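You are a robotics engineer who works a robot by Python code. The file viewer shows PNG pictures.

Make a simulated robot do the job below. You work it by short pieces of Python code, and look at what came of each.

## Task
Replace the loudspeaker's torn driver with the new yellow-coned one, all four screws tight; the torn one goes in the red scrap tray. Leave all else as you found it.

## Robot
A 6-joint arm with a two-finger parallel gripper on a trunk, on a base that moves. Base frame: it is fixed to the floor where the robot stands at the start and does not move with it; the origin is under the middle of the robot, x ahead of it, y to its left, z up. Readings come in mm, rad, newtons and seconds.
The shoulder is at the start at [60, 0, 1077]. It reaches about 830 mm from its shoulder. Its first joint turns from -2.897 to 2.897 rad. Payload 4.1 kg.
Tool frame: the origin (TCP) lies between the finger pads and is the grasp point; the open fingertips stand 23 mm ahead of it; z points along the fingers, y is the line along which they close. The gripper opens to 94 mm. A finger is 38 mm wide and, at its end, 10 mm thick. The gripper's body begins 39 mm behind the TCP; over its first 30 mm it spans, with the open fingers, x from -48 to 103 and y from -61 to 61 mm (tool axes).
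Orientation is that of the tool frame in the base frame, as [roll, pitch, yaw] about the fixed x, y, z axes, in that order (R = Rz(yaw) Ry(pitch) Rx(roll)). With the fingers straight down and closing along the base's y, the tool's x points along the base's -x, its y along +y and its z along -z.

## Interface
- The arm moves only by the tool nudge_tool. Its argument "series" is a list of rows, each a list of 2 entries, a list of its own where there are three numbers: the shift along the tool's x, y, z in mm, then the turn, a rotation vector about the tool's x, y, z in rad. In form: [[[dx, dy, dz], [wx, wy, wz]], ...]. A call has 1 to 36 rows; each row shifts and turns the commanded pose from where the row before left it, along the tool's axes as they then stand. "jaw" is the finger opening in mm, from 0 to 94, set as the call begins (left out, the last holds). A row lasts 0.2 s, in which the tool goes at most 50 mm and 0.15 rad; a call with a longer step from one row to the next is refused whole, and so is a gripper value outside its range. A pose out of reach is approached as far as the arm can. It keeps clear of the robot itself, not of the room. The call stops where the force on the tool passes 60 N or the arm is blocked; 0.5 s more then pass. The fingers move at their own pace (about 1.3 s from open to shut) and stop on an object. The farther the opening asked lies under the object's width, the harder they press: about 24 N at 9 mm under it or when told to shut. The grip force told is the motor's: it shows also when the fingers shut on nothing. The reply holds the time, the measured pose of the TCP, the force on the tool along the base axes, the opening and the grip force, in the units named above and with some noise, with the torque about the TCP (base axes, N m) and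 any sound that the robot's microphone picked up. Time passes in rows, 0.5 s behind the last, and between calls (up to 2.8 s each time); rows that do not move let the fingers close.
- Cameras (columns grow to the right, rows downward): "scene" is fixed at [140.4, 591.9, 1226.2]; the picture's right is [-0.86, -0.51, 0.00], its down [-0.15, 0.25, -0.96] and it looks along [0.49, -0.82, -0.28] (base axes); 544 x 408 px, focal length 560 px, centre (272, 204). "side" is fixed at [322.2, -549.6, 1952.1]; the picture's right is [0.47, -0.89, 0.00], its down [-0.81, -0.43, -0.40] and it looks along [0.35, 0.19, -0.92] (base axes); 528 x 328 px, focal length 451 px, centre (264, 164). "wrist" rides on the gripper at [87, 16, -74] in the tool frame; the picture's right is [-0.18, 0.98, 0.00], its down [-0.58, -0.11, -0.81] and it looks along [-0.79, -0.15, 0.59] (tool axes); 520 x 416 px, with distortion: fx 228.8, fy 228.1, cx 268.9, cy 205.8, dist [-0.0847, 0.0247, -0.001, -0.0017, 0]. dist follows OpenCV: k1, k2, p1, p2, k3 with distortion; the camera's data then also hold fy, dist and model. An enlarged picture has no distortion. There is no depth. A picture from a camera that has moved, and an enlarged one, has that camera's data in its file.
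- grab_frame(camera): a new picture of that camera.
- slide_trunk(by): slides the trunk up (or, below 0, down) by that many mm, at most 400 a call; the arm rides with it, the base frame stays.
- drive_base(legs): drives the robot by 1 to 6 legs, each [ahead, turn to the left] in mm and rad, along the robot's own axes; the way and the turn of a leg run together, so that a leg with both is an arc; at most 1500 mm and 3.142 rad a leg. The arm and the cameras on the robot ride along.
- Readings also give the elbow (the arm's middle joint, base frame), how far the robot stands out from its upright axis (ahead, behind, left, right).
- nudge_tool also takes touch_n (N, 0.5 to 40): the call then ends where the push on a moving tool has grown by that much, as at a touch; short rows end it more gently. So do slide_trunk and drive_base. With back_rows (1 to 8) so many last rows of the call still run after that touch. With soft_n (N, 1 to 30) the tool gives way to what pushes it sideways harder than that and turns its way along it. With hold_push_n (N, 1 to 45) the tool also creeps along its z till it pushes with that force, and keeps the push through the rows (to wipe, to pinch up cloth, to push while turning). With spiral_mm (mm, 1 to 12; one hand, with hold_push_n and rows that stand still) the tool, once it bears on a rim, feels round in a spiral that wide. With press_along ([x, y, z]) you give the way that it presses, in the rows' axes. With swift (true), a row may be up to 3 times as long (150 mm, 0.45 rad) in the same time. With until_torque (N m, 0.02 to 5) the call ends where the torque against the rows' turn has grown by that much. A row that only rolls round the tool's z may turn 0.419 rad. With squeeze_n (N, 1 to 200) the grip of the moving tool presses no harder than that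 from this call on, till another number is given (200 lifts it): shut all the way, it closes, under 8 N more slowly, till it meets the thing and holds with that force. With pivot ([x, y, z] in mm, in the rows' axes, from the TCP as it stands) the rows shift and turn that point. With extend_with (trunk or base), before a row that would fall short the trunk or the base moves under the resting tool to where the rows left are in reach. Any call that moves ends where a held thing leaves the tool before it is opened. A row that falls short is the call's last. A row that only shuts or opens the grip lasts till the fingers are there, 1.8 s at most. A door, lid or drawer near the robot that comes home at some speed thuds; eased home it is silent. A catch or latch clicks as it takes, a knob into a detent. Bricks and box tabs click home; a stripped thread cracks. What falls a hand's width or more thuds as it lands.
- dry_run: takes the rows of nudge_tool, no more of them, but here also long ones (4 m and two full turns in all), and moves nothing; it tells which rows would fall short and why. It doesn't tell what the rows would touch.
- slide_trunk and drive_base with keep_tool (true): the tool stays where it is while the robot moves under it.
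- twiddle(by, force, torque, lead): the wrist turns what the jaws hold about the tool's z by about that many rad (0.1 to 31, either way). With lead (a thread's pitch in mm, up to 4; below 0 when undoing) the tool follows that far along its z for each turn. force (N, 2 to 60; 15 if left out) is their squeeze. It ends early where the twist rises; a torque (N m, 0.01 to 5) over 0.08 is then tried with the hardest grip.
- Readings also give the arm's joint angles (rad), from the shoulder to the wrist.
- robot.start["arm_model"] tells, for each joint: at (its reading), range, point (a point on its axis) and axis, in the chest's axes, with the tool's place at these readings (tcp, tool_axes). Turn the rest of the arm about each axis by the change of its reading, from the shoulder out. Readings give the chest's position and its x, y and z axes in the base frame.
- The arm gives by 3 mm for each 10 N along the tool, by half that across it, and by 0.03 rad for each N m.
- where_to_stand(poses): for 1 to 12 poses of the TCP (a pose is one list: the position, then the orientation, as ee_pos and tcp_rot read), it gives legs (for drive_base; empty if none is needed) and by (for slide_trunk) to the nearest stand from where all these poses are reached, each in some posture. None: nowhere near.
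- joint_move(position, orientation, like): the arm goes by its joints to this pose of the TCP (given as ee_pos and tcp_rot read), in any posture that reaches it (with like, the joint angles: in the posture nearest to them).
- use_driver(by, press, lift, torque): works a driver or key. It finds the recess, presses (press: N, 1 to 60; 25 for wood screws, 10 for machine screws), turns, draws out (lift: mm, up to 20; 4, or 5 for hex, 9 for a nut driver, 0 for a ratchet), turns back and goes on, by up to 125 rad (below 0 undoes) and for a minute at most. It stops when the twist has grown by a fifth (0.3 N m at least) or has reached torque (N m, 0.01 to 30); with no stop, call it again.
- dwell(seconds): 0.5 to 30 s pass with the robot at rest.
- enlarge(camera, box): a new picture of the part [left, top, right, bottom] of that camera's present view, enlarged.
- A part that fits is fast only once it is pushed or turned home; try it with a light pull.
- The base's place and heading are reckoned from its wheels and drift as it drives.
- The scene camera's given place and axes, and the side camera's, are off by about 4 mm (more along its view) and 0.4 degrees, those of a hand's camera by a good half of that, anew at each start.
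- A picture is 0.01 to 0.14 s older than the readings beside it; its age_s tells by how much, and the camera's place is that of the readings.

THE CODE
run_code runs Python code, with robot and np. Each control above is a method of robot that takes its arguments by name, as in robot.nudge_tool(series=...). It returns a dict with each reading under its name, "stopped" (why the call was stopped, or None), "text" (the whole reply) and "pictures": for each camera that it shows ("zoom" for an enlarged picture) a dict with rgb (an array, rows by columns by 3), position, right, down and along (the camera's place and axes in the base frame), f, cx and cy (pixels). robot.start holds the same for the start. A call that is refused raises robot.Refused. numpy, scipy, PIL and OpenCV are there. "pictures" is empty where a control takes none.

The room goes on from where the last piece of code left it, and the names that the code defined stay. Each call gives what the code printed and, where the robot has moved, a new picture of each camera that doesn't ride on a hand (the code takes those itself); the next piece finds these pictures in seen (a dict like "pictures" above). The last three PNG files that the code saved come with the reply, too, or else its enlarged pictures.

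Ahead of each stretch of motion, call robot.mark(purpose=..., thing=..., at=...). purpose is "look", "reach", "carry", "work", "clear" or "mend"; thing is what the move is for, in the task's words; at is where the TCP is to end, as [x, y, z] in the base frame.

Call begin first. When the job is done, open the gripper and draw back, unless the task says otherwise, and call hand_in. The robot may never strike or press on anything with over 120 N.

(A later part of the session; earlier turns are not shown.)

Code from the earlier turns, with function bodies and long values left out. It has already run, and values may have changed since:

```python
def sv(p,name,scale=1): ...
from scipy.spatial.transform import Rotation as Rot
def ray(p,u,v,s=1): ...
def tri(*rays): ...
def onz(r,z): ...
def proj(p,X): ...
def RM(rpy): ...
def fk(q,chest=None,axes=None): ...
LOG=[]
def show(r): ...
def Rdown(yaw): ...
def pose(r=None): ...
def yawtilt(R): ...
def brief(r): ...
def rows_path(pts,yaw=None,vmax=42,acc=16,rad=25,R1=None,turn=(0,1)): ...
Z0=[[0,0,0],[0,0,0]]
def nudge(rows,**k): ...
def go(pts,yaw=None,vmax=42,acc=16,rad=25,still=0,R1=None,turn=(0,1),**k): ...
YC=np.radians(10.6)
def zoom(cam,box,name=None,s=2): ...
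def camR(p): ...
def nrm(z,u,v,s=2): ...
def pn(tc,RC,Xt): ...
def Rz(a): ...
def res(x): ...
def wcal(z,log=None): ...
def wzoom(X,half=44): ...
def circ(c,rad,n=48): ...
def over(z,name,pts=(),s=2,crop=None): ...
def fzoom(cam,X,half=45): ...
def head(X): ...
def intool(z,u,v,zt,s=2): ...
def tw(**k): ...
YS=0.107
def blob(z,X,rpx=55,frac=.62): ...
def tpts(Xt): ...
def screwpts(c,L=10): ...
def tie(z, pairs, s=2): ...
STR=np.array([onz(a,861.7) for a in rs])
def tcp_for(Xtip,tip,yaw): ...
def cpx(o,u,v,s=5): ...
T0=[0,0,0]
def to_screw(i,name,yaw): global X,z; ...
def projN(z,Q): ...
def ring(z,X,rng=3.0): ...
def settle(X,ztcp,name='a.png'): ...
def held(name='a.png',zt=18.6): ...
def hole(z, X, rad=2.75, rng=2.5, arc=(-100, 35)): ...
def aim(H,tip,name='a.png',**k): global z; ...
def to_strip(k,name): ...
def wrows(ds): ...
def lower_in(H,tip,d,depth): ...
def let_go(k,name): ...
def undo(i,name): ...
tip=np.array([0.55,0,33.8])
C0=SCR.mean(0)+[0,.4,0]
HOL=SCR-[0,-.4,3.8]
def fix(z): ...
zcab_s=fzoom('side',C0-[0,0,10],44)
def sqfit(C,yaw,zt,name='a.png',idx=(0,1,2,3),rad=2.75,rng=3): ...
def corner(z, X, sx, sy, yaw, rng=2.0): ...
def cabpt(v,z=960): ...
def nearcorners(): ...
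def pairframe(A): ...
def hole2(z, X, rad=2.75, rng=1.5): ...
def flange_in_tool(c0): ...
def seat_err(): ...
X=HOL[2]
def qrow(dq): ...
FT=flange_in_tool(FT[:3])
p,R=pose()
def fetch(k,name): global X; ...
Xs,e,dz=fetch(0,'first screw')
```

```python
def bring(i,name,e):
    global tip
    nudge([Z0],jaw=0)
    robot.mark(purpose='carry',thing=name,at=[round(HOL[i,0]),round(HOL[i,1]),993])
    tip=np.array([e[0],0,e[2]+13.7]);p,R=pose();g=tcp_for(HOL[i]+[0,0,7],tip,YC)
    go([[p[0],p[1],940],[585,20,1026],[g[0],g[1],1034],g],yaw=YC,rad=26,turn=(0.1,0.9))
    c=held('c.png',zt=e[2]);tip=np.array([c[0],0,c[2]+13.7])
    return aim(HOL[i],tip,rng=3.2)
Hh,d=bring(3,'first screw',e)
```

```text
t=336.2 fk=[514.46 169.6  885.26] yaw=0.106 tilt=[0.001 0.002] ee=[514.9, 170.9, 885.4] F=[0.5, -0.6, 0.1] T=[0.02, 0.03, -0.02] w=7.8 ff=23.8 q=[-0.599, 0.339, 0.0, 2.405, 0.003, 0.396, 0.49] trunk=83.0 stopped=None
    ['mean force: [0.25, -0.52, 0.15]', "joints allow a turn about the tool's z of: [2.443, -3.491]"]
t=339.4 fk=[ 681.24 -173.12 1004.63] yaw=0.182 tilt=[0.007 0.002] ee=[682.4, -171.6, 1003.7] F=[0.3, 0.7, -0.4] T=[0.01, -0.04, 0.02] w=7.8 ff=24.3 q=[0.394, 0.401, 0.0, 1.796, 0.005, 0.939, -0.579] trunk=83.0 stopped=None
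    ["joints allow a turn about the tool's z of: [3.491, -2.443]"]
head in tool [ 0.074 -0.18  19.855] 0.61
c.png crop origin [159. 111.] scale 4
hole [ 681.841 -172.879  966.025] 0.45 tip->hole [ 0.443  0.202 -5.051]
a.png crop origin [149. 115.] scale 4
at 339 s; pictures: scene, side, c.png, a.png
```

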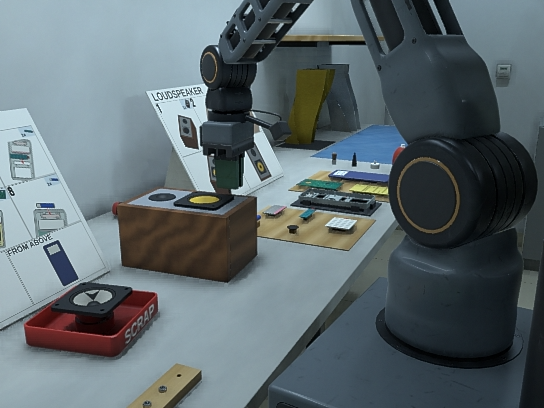

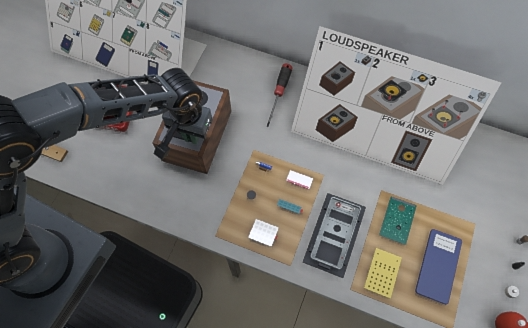

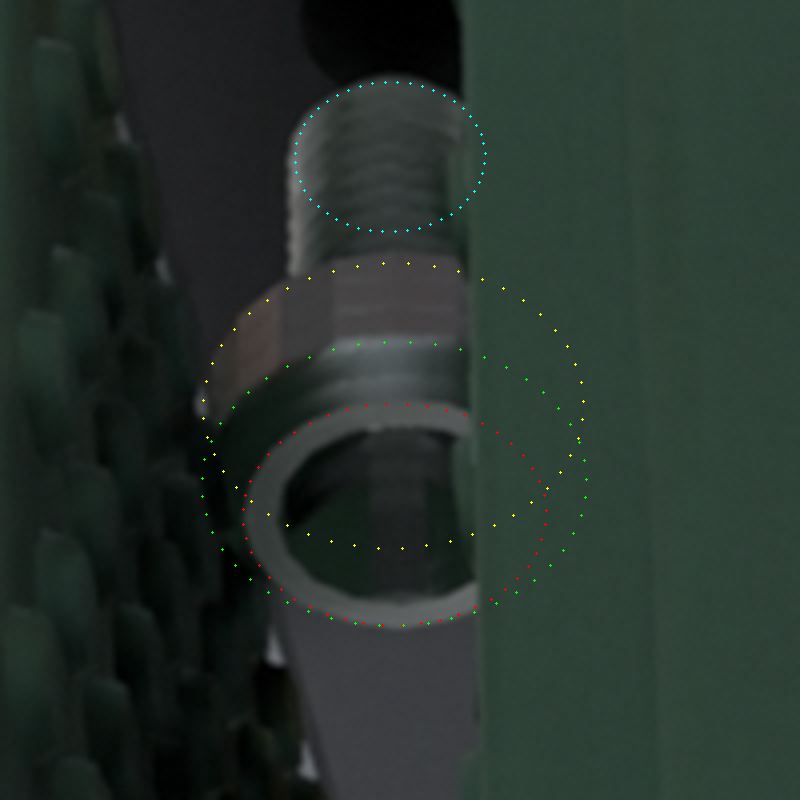

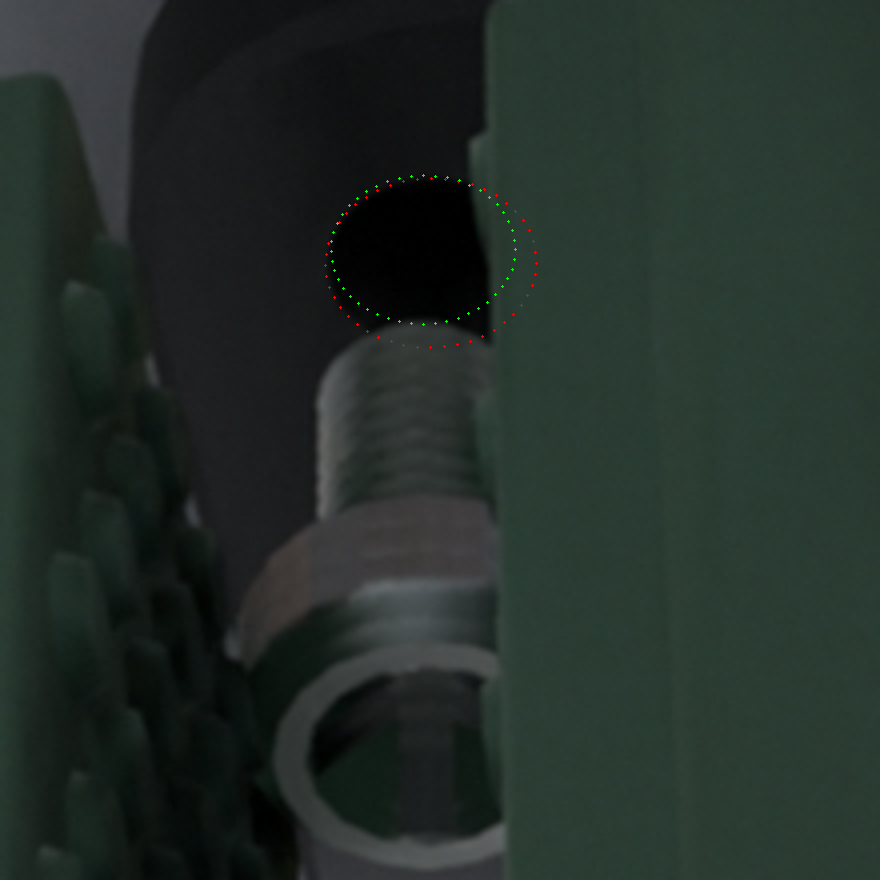

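```python
def start_in(H,tip,d,g1=.7,g2=.6):
    h=-d[2]-2.2
    nudge(wrows([[d[0]*g1,d[1]*g1,-h]]))
    Hh,d=aim(H,tip,'a.png',arc=(-60,25),rng=1.8)
    assert np.hypot(*d[:2])<1.6
    tot=-d[2]+8.5;n=int(np.ceil(tot/.9))
    r=nudge(wrows([[d[0]*g2,d[1]*g2,-tot/n]]+[[0,0,-tot/n]]*(n-1)),touch_n=2.5)
    z=wzoom(H+[0,0,5]);over(z,'b.png',[circ(H,2.75)],s=4,crop=(H+[0,0,6],110))
    print('tip depth',H[2]-tpts(tip)[0][2])
    return r
r=start_in(HOL[3],tip,d)
over(fix(fzoom('scene',C0+[0,0,0],45)),'c.png',[circ(h,2.75,12) for h in HOL],s=2)
```

```text
t=339.9 fk=[ 681.01 -173.02 1001.34] yaw=0.181 tilt=[0.004 0.003] ee=[681.8, -171.2, 1001.9] F=[-0.2, 0.1, 0.4] T=[-0.04, 0.04, -0.02] w=7.8 ff=24.1 q=[0.394, 0.407, 0.0, 1.798, 0.005, 0.934, -0.578] trunk=83.0 stopped=None
    ["joints allow a turn about the tool's z of: [3.491, -2.443]"]
hole [ 681.281 -172.759  966.025] 0.45 tip->hole [ 0.207  0.191 -1.764]
a.png crop origin [150. 115.] scale 4
t=343.1 fk=[ 682.16 -173.21  993.14] yaw=0.181 tilt=[0.007 0.003] ee=[682.8, -171.5, 993.3] F=[-0.4, 1.1, -0.2] T=[-0.01, -0.01, 0.04] w=7.6 ff=24.0 q=[0.394, 0.422, 0.0, 1.803, 0.007, 0.911, -0.579] trunk=83.0 stopped=stopped in row 12: the force on the tool changed by as much as was asked; the commanded pose now lies on the row's line, as far along as the tool got
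    ["joints allow a turn about the tool's z of: [3.491, -2.443]", "stopped in row 12: the force on the tool changed by as much as was asked; the commanded pose now lies on the row's line, as far along as the tool got"]
b.png crop origin [149. 108.] scale 4
tip depth 6.436813485026619
at 343 s; pictures: scene, side, a.png, b.png, c.png
```

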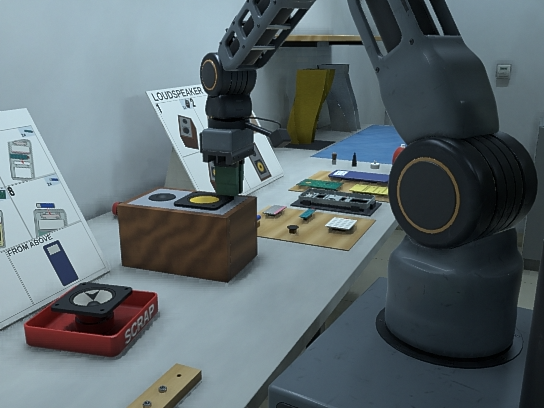

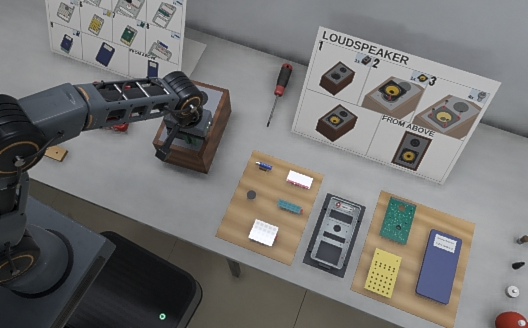

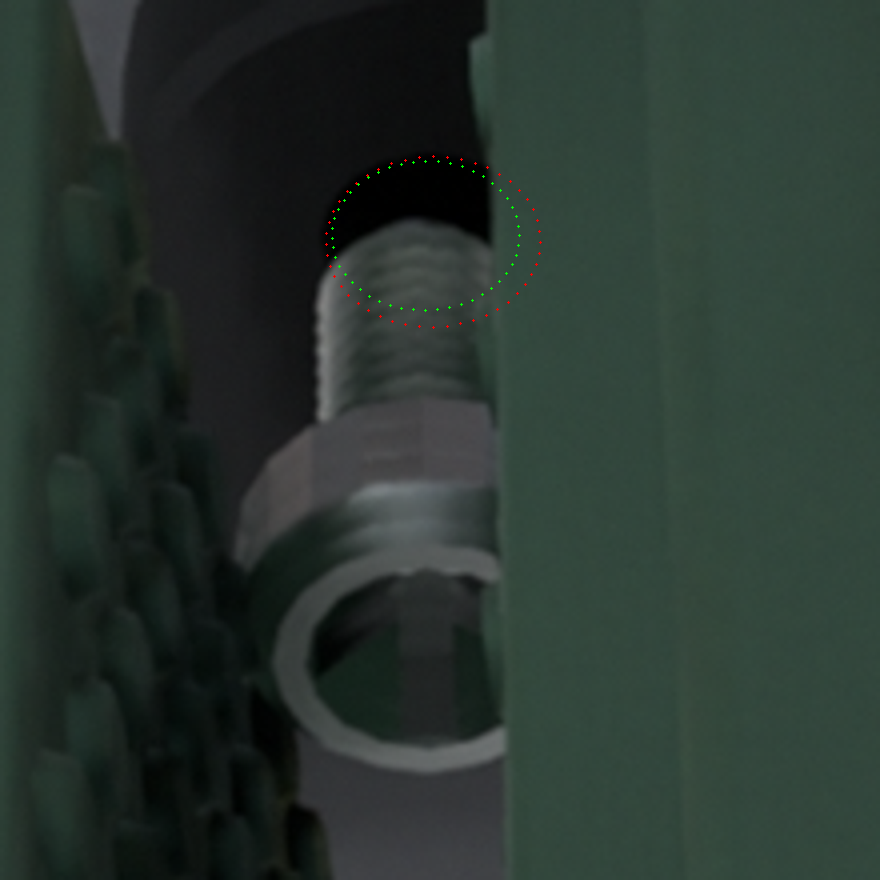

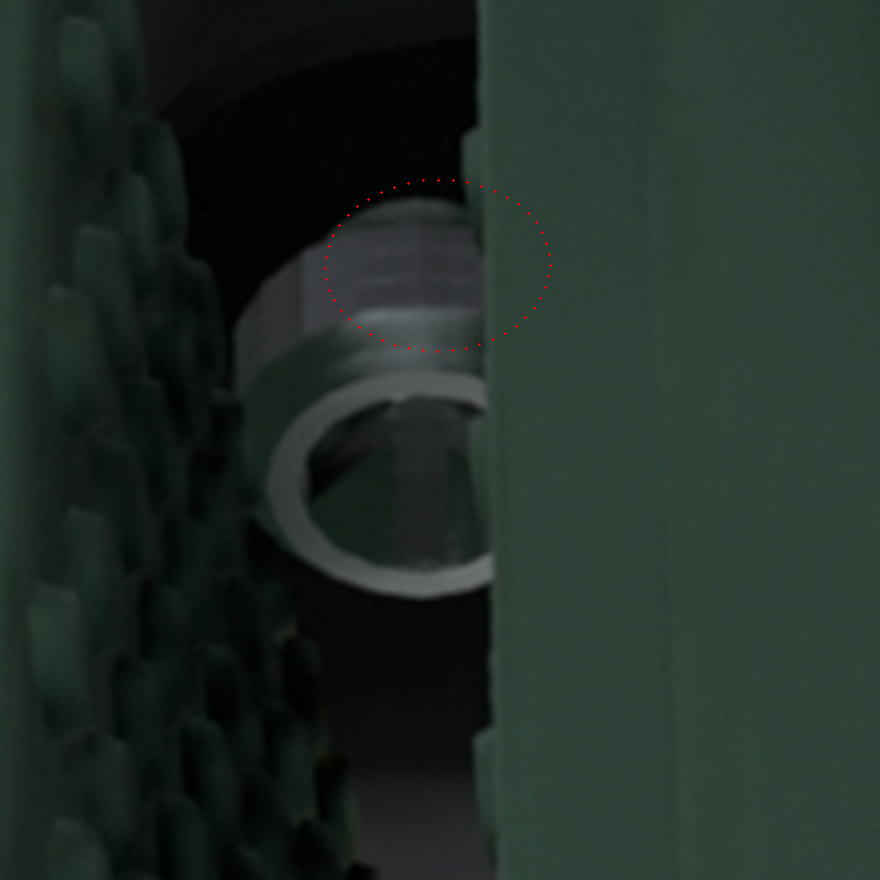

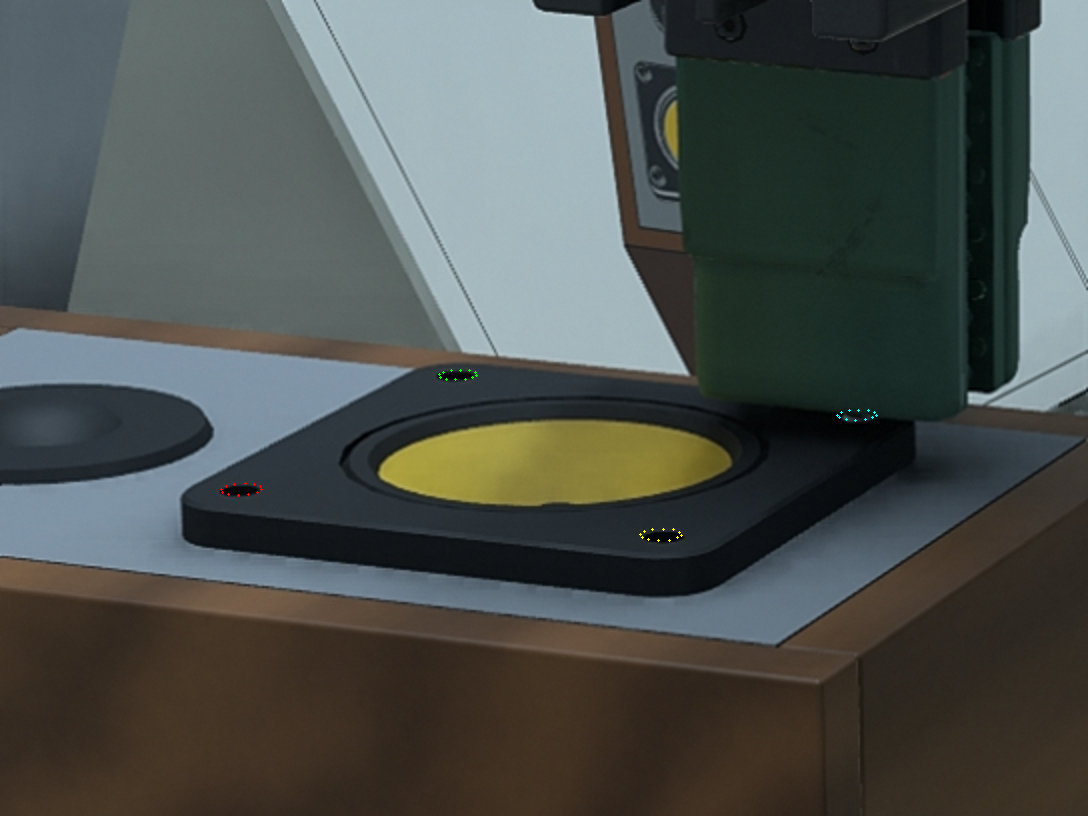

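```python
robot.mark(purpose='work',thing='first screw',at=[682,-173,991])
r=tw(by=18.8,force=15,lead=0.8)
X=HOL[3]+[0,0,4.9];z=wzoom(X);Xs,q=ring(z,X);print(Xs,q);over(z,'a.png',head(X),s=4,crop=(X,100))
over(fix(fzoom('scene',C0+[0,0,0],45)),'c.png',[circ(h,2.75,12) for h in HOL],s=2)
```

```text
t=382.3 fk=[ 682.01 -173.15  992.57] yaw=-2.914 tilt=[ 0.004 -0.009] ee=[682.0, -171.2, 992.6] F=[-0.4, -0.3, 0.3] T=[-0.02, 0.03, 0.01] w=14.7 ff=0.0 q=[0.389, 0.422, 0.0, 1.805, -0.009, 0.908, 2.531] trunk=83.0 stopped=None
    ['mean force: [0.14, -0.03, -0.88]', 'fingers rolled: 18.797', 'strokes: 7']
[ 682.051 -173.359  970.925] 0.7711321445863765
a.png crop origin [159. 111.] scale 4
at 382 s; pictures: scene, side, a.png, c.png
```

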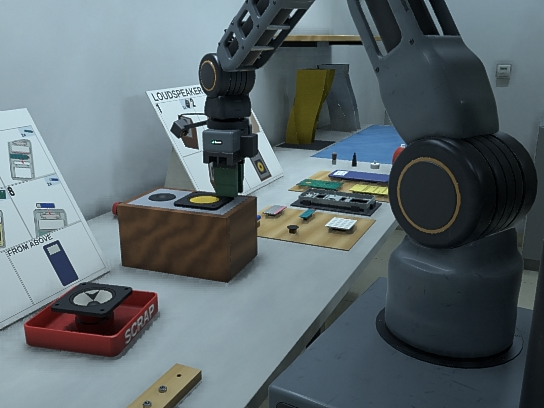

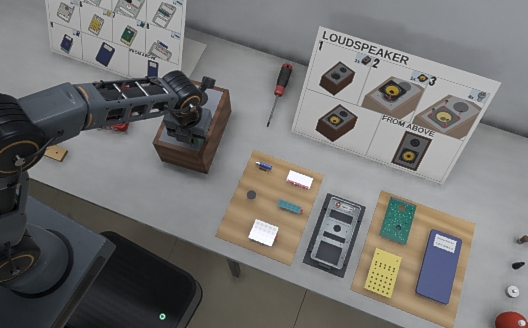

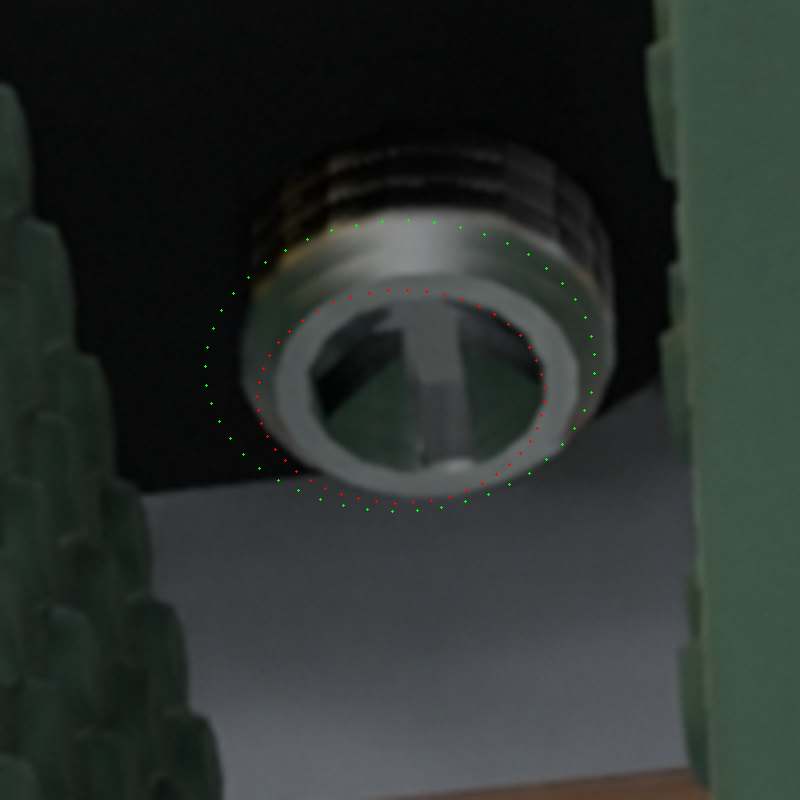

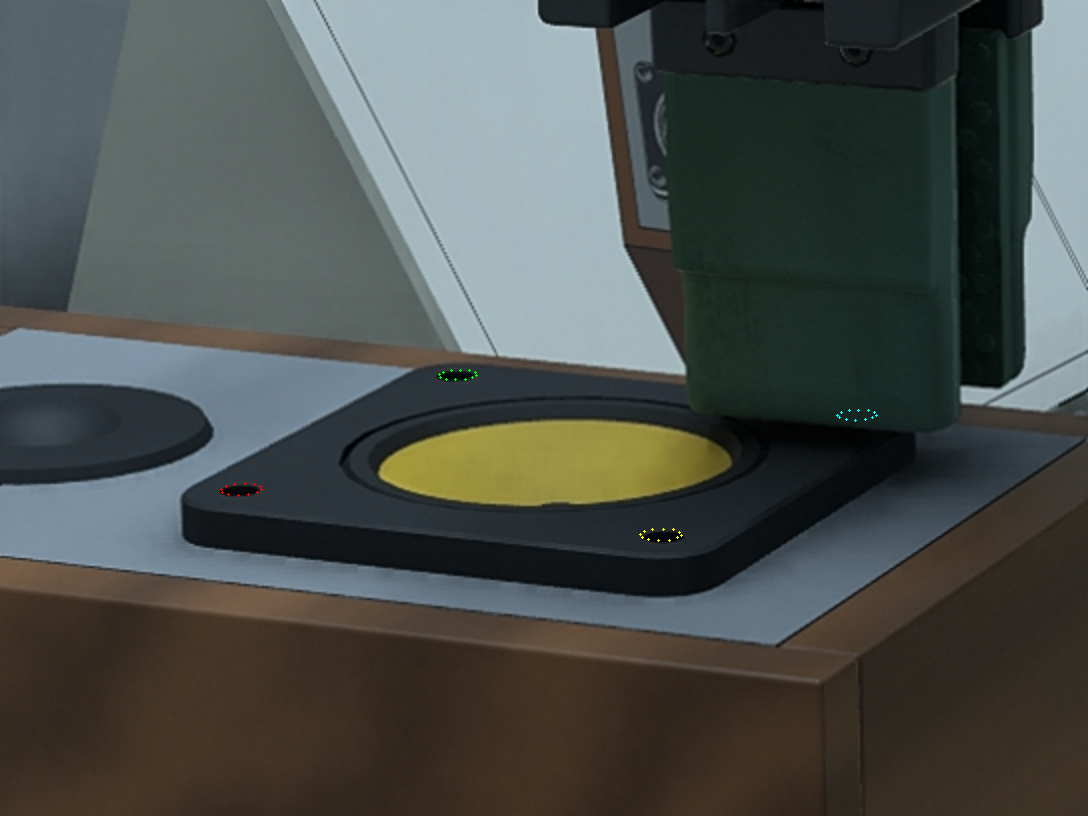

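```python
def rows_path(pts,yaw=None,vmax=42,acc=16,rad=25,R1=None,turn=(0,1)):
    p,R=pose();q_=LOG[-1]['joint angles'];y0=yawtilt(R)[0];y0+=2*np.pi*np.round((-(q_[0]+q_[6])-y0)/(2*np.pi))
    if yaw is None: yaw=y0
    tl=Rot.from_matrix(R@Rdown(y0).T).as_rotvec()
    W=[p]+[np.array(a,float) for a in pts];C=[W[0]]
    for i in range(1,len(W)-1):
        a,b,c=W[i-1:i+2];la=np.linalg.norm(b-a);lc=np.linalg.norm(c-b)
        s=b+(a-b)/la*min(rad,la/2);e=b+(c-b)/lc*min(rad,lc/2)
        for t in np.linspace(0,1,12): C.append((1-t)**2*s+2*t*(1-t)*b+t*t*e)
    C.append(W[-1]);C=np.array(C)
    S=np.r_[0,np.cumsum(np.linalg.norm(np.diff(C,axis=0),axis=1))]+np.arange(len(C))*1e-9;L=S[-1];ang=abs(yaw-y0)
    for n in range(1,200):
        k=np.arange(n);v=np.minimum(vmax,acc*(np.minimum(k,n-1-k)+.5))
        if v.sum()<L: continue
        u=np.cumsum(v)/v.sum();g=np.clip((u-turn[0])/(turn[1]-turn[0]),0,1)
        if np.max(np.diff(np.r_[0,g]))*ang<=0.146: break
    rows=[];pp,RR=p,R
    for ui,gi in zip(u,g):
        q=np.array([np.interp(ui*L,S,C[:,j]) for j in range(3)]);Q=Rot.from_rotvec(tl*(1-.6*gi)).as_matrix()@Rdown(y0+(yaw-y0)*gi)
        rows.append([(RR.T@(q-pp)).tolist(),Rot.from_matrix(RR.T@Q).as_rotvec().tolist()]);pp,RR=q,Q
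    return rows
Xs,e,dz=fetch(1,'second screw')
def look_screws(name='b.png'):
    z=fix(fzoom('scene',C0+[0,0,0],45));over(z,name,[circ(h+[0,0,3.8],3.6,16) for h in HOL],s=2);return z
look_screws();
```

```text
t=388.1 fk=[512.06 199.11 891.36] yaw=0.105 tilt=[ 0.005 -0.004] ee=[510.9, 201.2, 892.0] F=[-0.8, -0.4, -0.8] T=[0.02, 0.01, -0.02] w=17.9 ff=0.0 q=[-0.684, 0.349, 0.0, 2.351, -0.014, 0.44, 0.592] trunk=83.0 stopped=None
    ["joints allow a turn about the tool's z of: [2.443, -3.491]"]
ring [512.526 199.298 865.4  ] 0.9
t=389.1 fk=[513.9  198.92 886.33] yaw=0.105 tilt=[0.001 0.004] ee=[514.0, 199.9, 886.6] F=[0.5, 0.1, -0.3] T=[-0.01, -0.01, 0.01] w=17.9 ff=0.0 q=[-0.675, 0.367, 0.0, 2.347, 0.007, 0.424, 0.564] trunk=83.0 stopped=None
    ["joints allow a turn about the tool's z of: [2.443, -3.491]"]
ring [513.196 199.558 865.4  ] 0.99 in tool [ 0.67   0.613 20.932]
a.png crop origin [163. 116.] scale 4
at 389 s; pictures: scene, side, a.png, b.png
```

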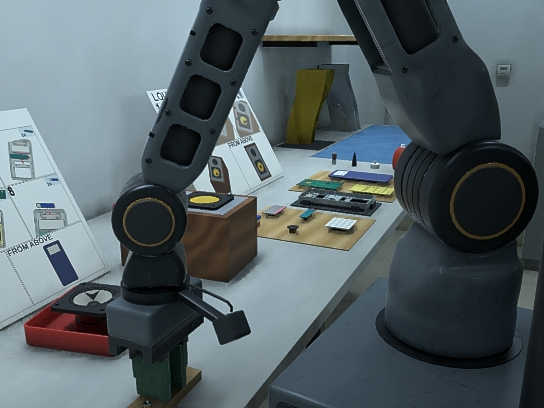

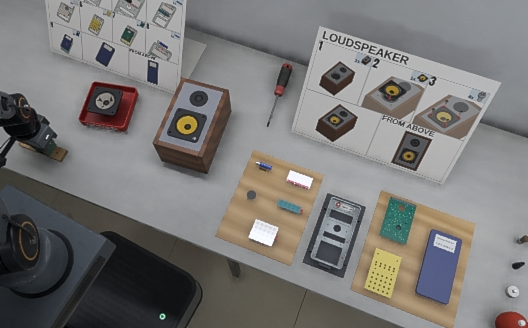

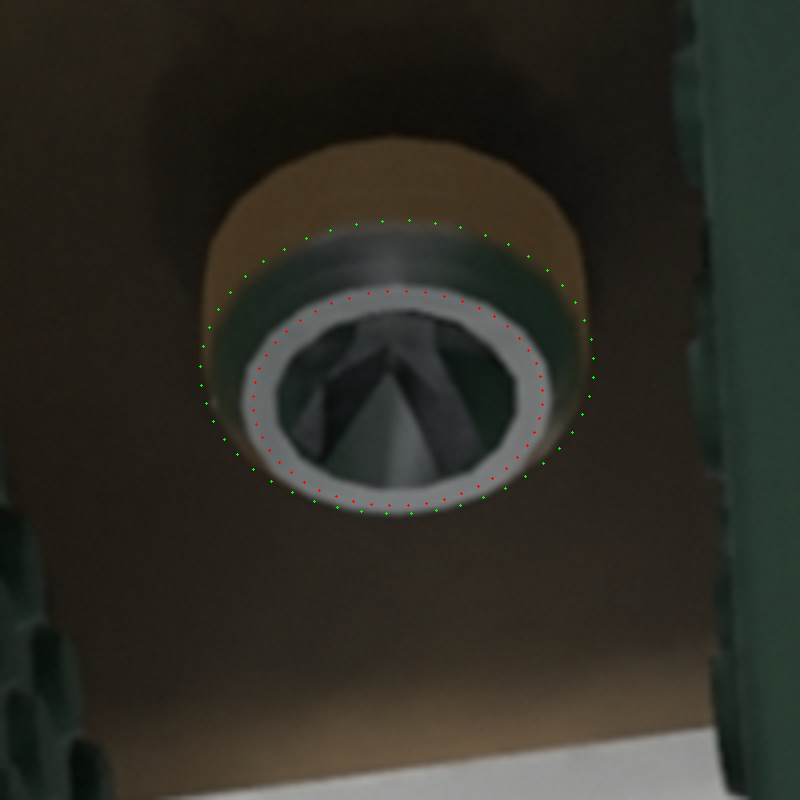

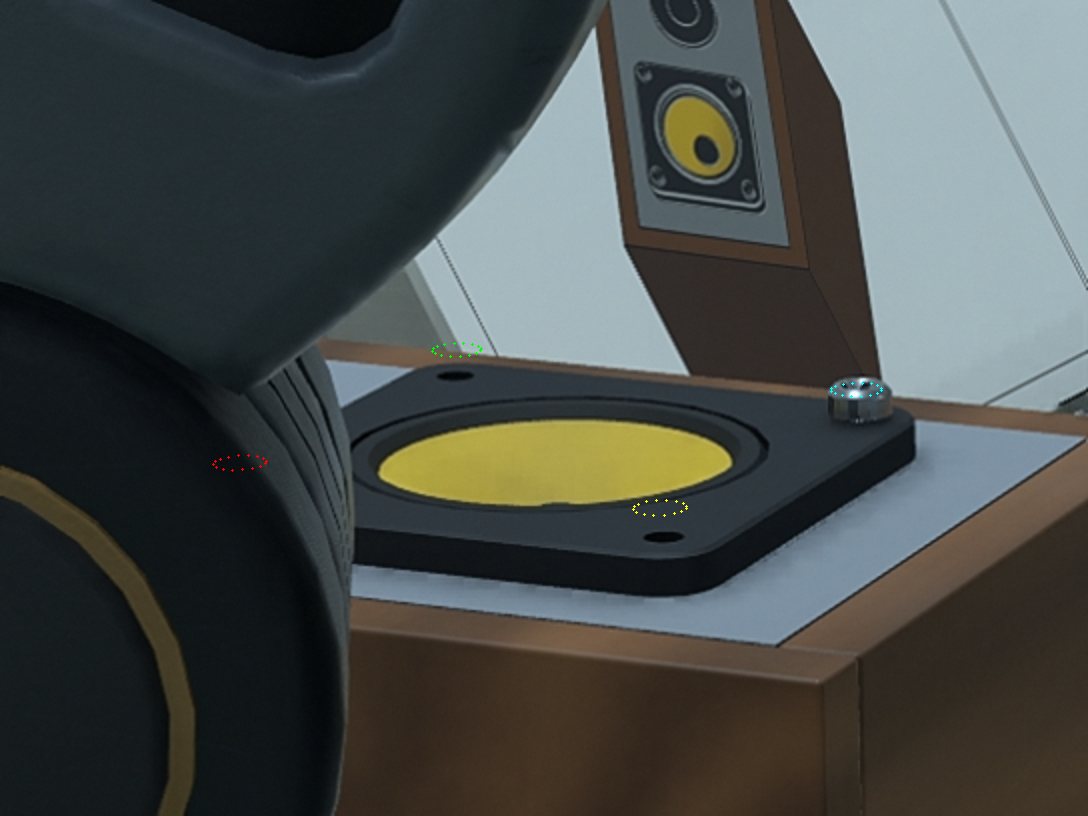

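```python
def recentre(X,e,zt=19.9,thr=1.0):
    v=np.array([e[0],e[1],e[2]-zt])
    if np.linalg.norm(v)<thr: return e
    nudge([[(v*min(1,.85)).tolist(),T0]])
    z=wzoom(X);Xs,q=ring(z,X);p,R=pose();e=R.T@(Xs-p);print('ring',Xs,round(q,2),'in tool',e);return e
e=recentre(X,e)
Hh,d=bring(0,'second screw',e)
```

```text
t=389.5 fk=[511.82 199.69 886.28] yaw=0.106 tilt=[0.001 0.004] ee=[512.1, 200.1, 886.2] F=[1.0, 0.0, 0.4] T=[0.01, 0.02, 0.0] w=17.9 ff=0.0 q=[-0.681, 0.365, 0.0, 2.351, 0.007, 0.422, 0.569] trunk=83.0 stopped=None
    ["joints allow a turn about the tool's z of: [2.443, -3.491]"]
ring [512.336 199.908 865.4  ] 0.99 in tool [-0.508  0.067 20.878]
t=390.3 fk=[511.75 199.45 885.64] yaw=0.106 tilt=[0.001 0.003] ee=[512.1, 200.2, 886.1] F=[-0.9, -0.8, 0.1] T=[0.0, 0.03, 0.02] w=7.6 ff=23.9 q=[-0.681, 0.367, 0.0, 2.351, 0.005, 0.421, 0.571] trunk=83.0 stopped=None
    ['mean force: [-0.08, 0.15, 0.12]', "joints allow a turn about the tool's z of: [2.443, -3.491]"]
t=393.5 fk=[ 734.08  -97.23 1009.56] yaw=0.192 tilt=[ 0.    -0.002] ee=[733.5, -95.2, 1010.2] F=[-0.6, 0.8, 0.0] T=[-0.03, -0.04, 0.02] w=7.5 ff=23.7 q=[0.202, 0.476, 0.0, 1.663, -0.002, 1.002, -0.393] trunk=83.0 stopped=None
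    ["joints allow a turn about the tool's z of: [3.316, -2.618]"]
head in tool [-0.729 -0.183 20.878] 0.45
c.png crop origin [159. 111.] scale 4
hole [732.918 -98.189 966.025] 0.45 tip->hole [-1.891 -1.031 -8.957]
a.png crop origin [150. 114.] scale 4
at 394 s; pictures: scene, side, c.png, a.png
```

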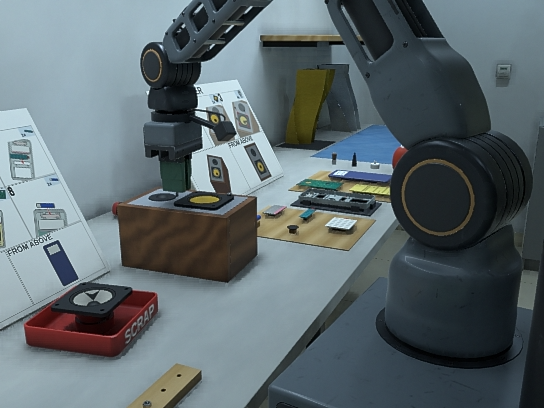

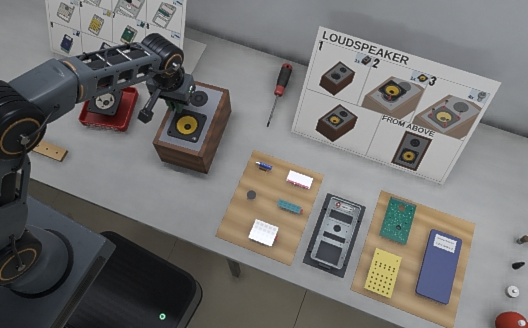

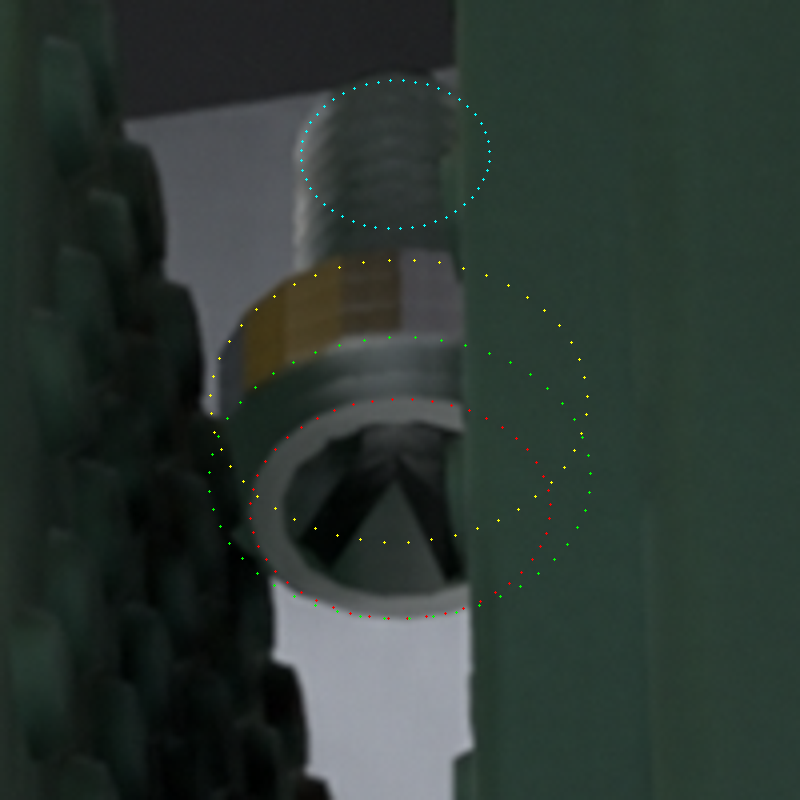

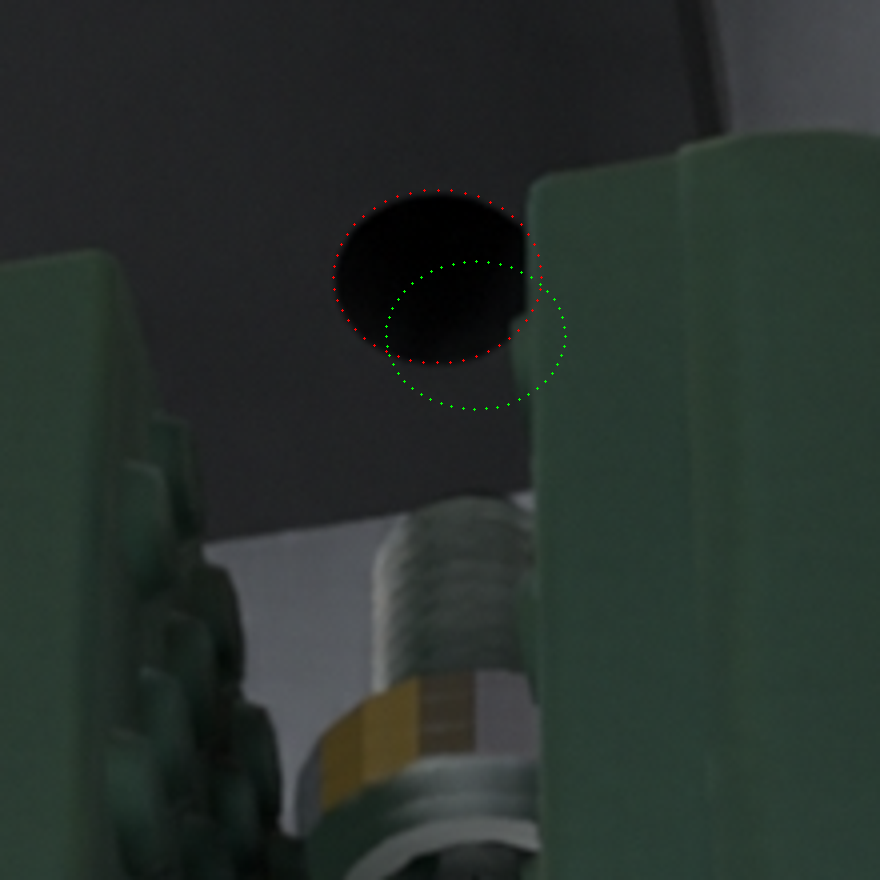

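```python
tip=np.array([-0.25,0,34.05]);d=Hh-tpts(tip)[0]
r=start_in(HOL[0],tip,d,g1=.85)
look_screws('c.png');
```

```text
t=394.2 fk=[ 731.97  -98.74 1001.99] yaw=0.191 tilt=[-0.002 -0.001] ee=[732.3, -95.6, 1002.8] F=[-0.8, 0.2, -0.3] T=[0.01, -0.01, -0.02] w=7.6 ff=23.3 q=[0.206, 0.483, 0.0, 1.677, -0.002, 0.983, -0.396] trunk=83.0 stopped=None
    ["joints allow a turn about the tool's z of: [3.316, -2.618]"]
hole [732.638 -98.749 966.025] 0.45 tip->hole [ 0.482 -0.005 -1.914]
a.png crop origin [149. 115.] scale 4
t=396.4 fk=[732.4  -98.3  993.69] yaw=0.192 tilt=[-0.001 -0.004] ee=[733.2, -96.8, 993.8] F=[1.0, -0.8, -2.1] T=[0.02, 0.04, -0.01] w=7.5 ff=23.5 q=[0.204, 0.496, 0.0, 1.684, -0.005, 0.962, -0.393] trunk=83.0 stopped=stopped in row 8: the force on the tool changed by as much as was asked; the commanded pose now lies on the row's line, as far along as the tool got
    ["joints allow a turn about the tool's z of: [3.316, -2.618]", "stopped in row 8: the force on the tool changed by as much as was asked; the commanded pose now lies on the row's line, as far along as the tool got"]
b.png crop origin [149. 108.] scale 4
tip depth 6.380424568448802
at 396 s; pictures: scene, side, a.png, b.png, c.png
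```

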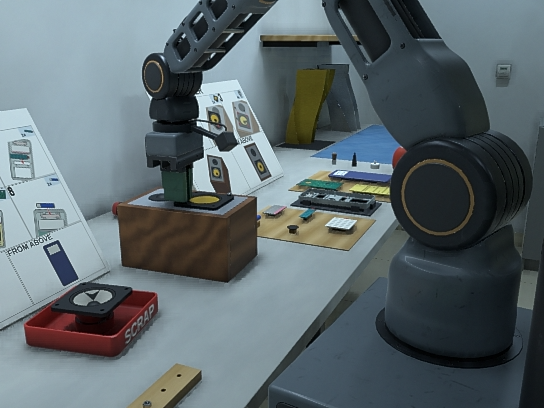

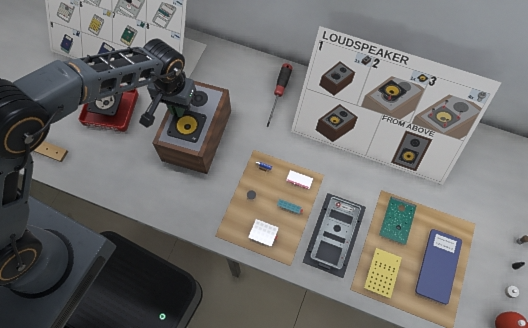

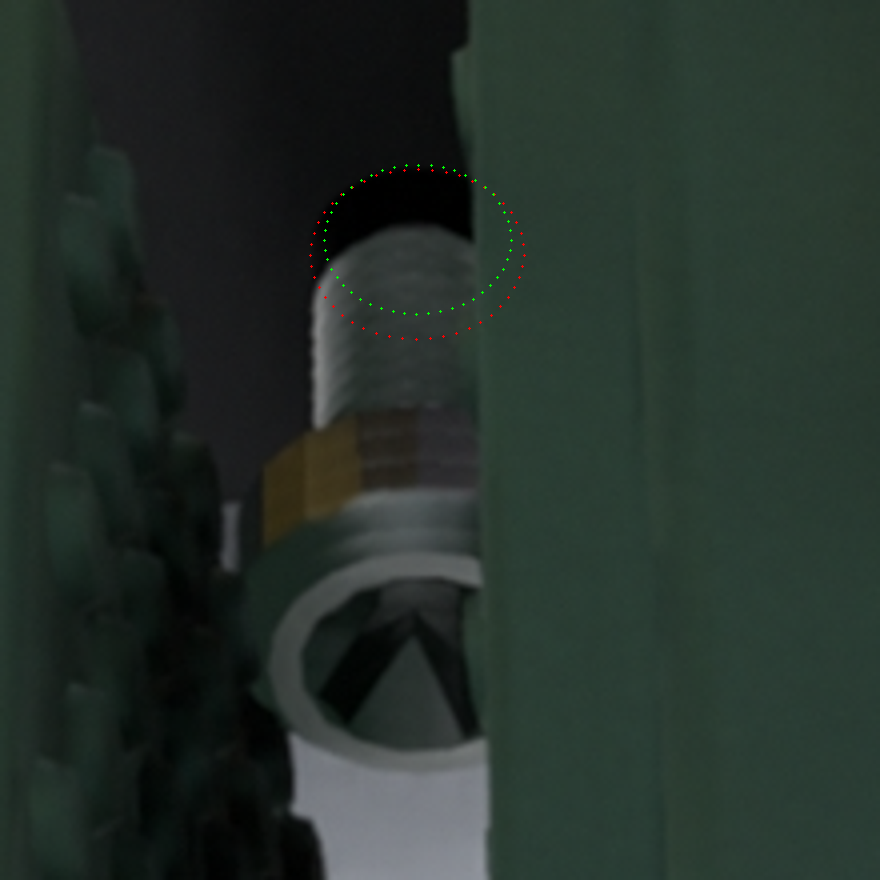

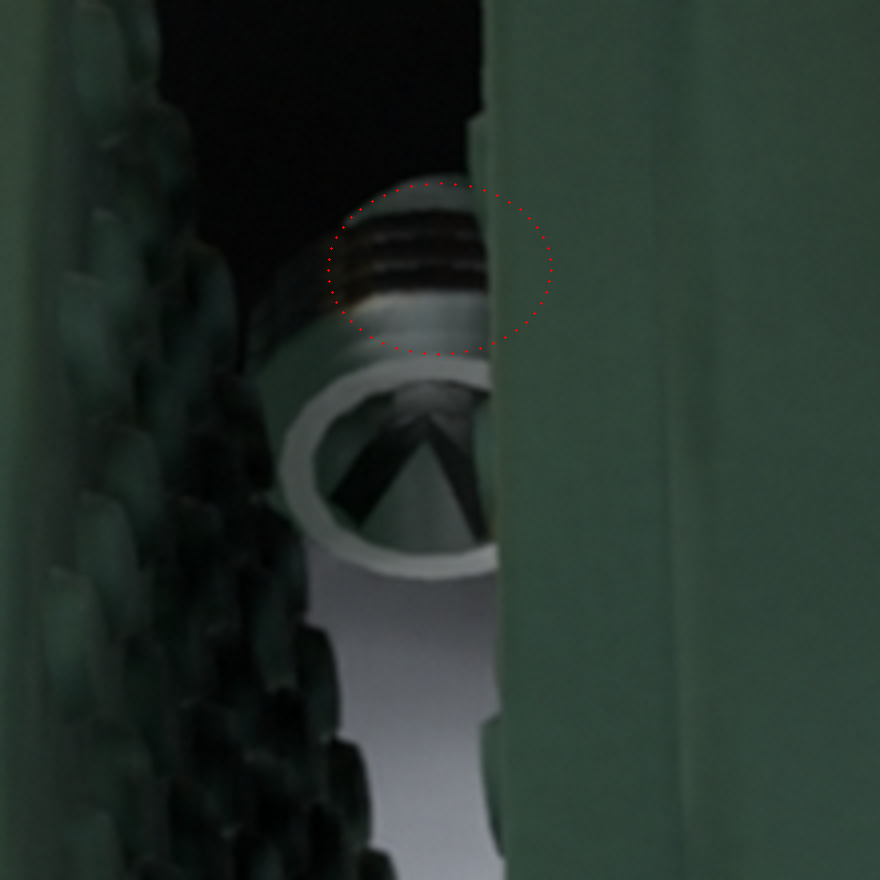

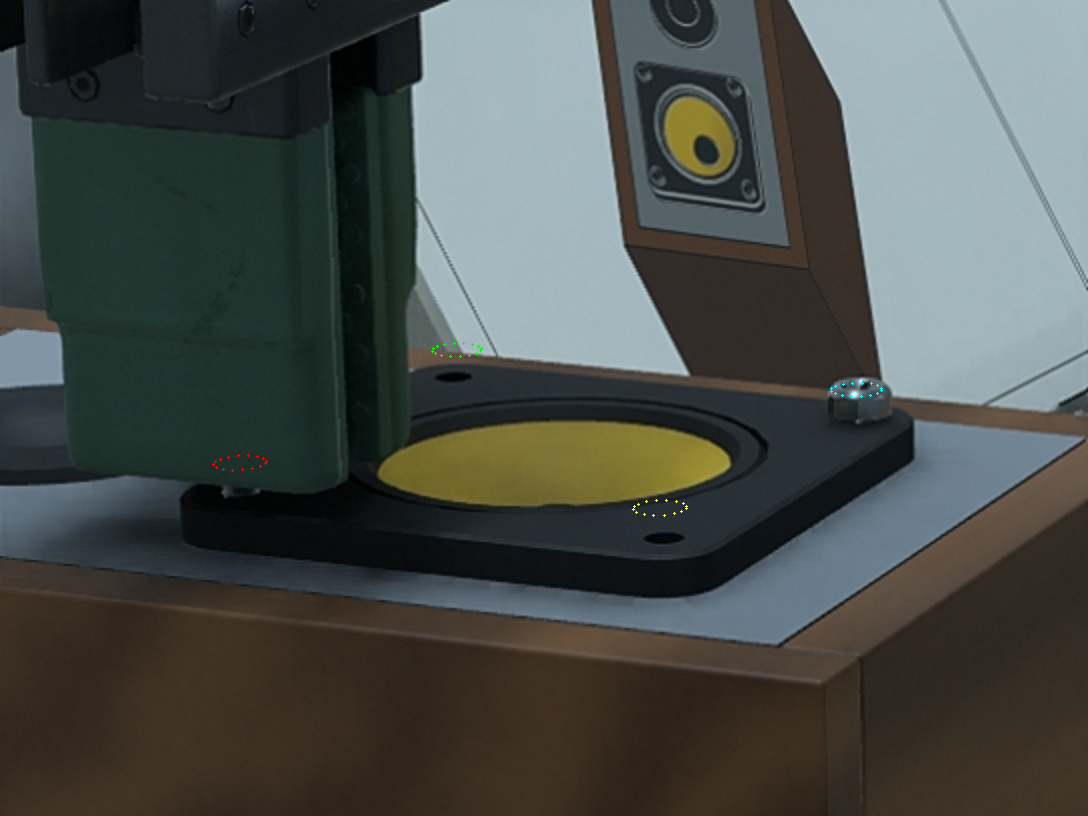

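```python
def run_in(i,name,by=18.8,**k):
    robot.mark(purpose='work',thing=name,at=[round(HOL[i,0]),round(HOL[i,1]),991])
    r=tw(by=by,force=15,lead=0.8,**k)
    X=HOL[i]+[0,0,4.6];z=wzoom(X);Xs,q=ring(z,X);p,R=pose();print(Xs,q,'offset in tool',R.T@(Xs-X));over(z,'a.png',head(X),s=4,crop=(X,100))
    look_screws('c.png');return r
r=run_in(0,'second screw')
```

```text
t=440.4 fk=[732.63 -97.98 992.04] yaw=0.221 tilt=[0.006 0.01 ] ee=[732.0, -96.4, 992.3] F=[-0.1, -0.7, 0.4] T=[-0.01, -0.01, -0.01] w=14.5 ff=0.1 q=[0.209, 0.497, 0.0, 1.688, 0.014, 0.953, -0.438] trunk=83.0 stopped=None
    ['mean force: [0.07, -0.43, -0.14]', 'fingers rolled: 18.797', 'strokes: 8']
[732.868 -97.849 970.625] 0.9765435506255266 offset in tool [-0.26   0.29   0.005]
a.png crop origin [159. 111.] scale 4
at 440 s; pictures: scene, side, a.png, c.png
```

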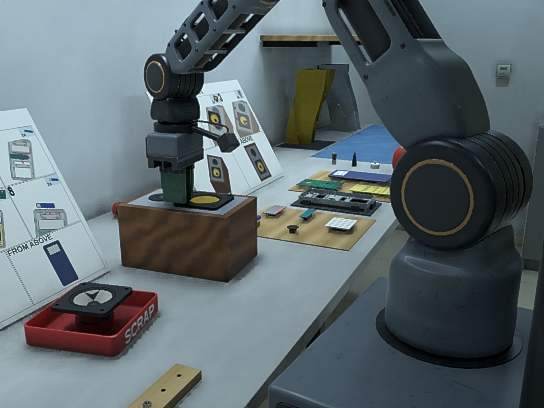

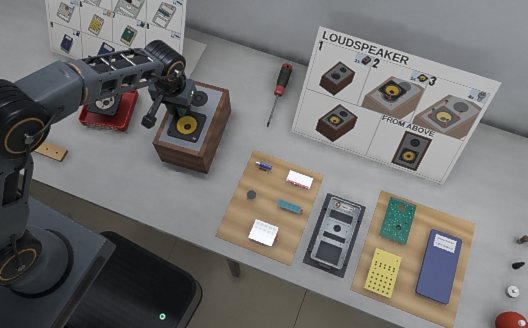

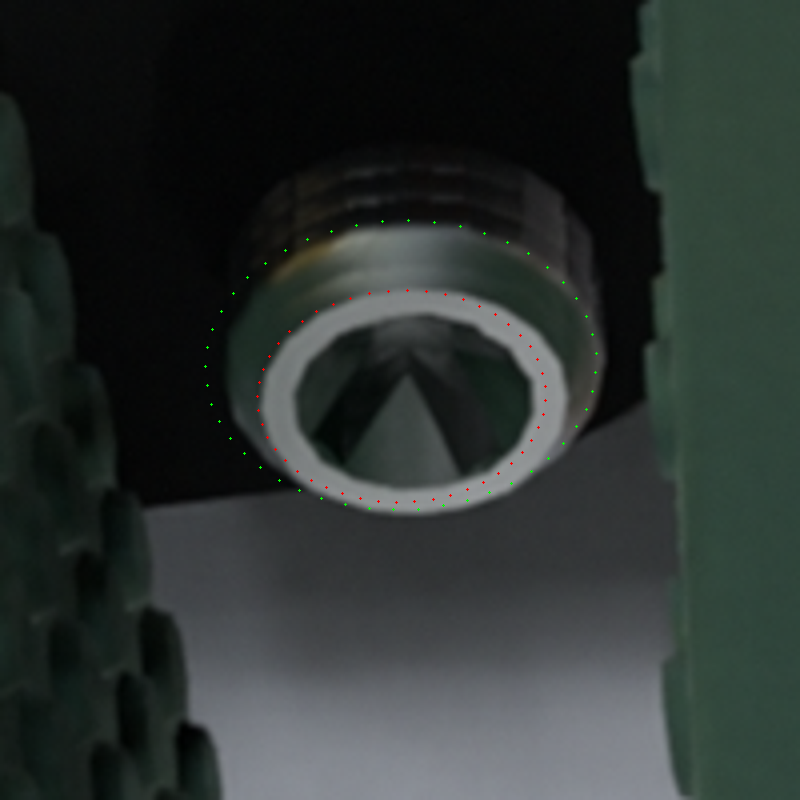

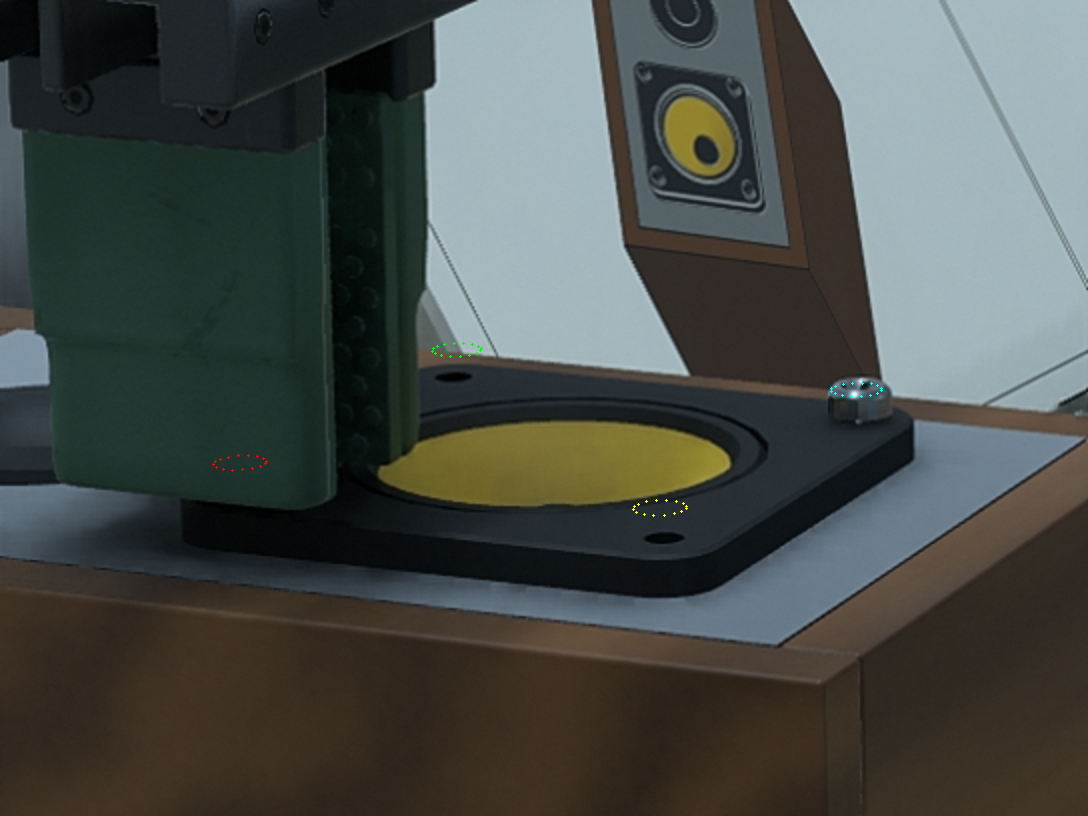

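```python
Xs,e,dz=fetch(2,'third screw')
e=recentre(X,e,thr=1.2)
zz=fix(fzoom('side',C0-[0,0,10],44));over(zz,'b.png',[circ(h,2.75,12) for h in HOL],s=4,crop=(C0,125))
for i in (1,2): print(i,hole2(zz,HOL[i])[0]-HOL[i], hole(fix(zcab_s),HOL[i]-[0,0,6],rad=2.5,arc=(-174,174))[0]-HOL[i])
look_screws('c.png');
```

```text
t=443.8 fk=[509.06 227.86 891.25] yaw=0.104 tilt=[-0.     0.003] ee=[508.0, 230.5, 890.2] F=[-0.5, 0.6, -0.4] T=[-0.02, -0.04, -0.01] w=17.5 ff=0.0 q=[-0.752, 0.382, 0.0, 2.292, 0.005, 0.466, 0.644] trunk=83.0 stopped=None
    ["joints allow a turn about the tool's z of: [2.269, -3.665]"]
ring [508.356 228.055 865.4  ] 0.86
t=444.7 fk=[509.04 228.74 885.95] yaw=0.106 tilt=[-0.002  0.001] ee=[508.6, 229.5, 887.0] F=[-0.7, 0.5, -0.3] T=[-0.02, -0.05, 0.01] w=17.5 ff=0.1 q=[-0.754, 0.4, 0.0, 2.288, 0.005, 0.454, 0.644] trunk=83.0 stopped=None
    ["joints allow a turn about the tool's z of: [2.269, -3.665]"]
ring [508.356 228.055 865.4  ] 0.97 in tool [ 0.725 -0.643 20.551]
a.png crop origin [160. 111.] scale 4
b.png crop origin [127.  20.] scale 4
1 [0.28 0.54 0.  ] [ 0.18  0.06 -6.  ]
2 [-0.46  0.28  0.  ] [-0.22  0.38 -6.  ]
at 445 s; pictures: scene, side, a.png, b.png, c.png
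```

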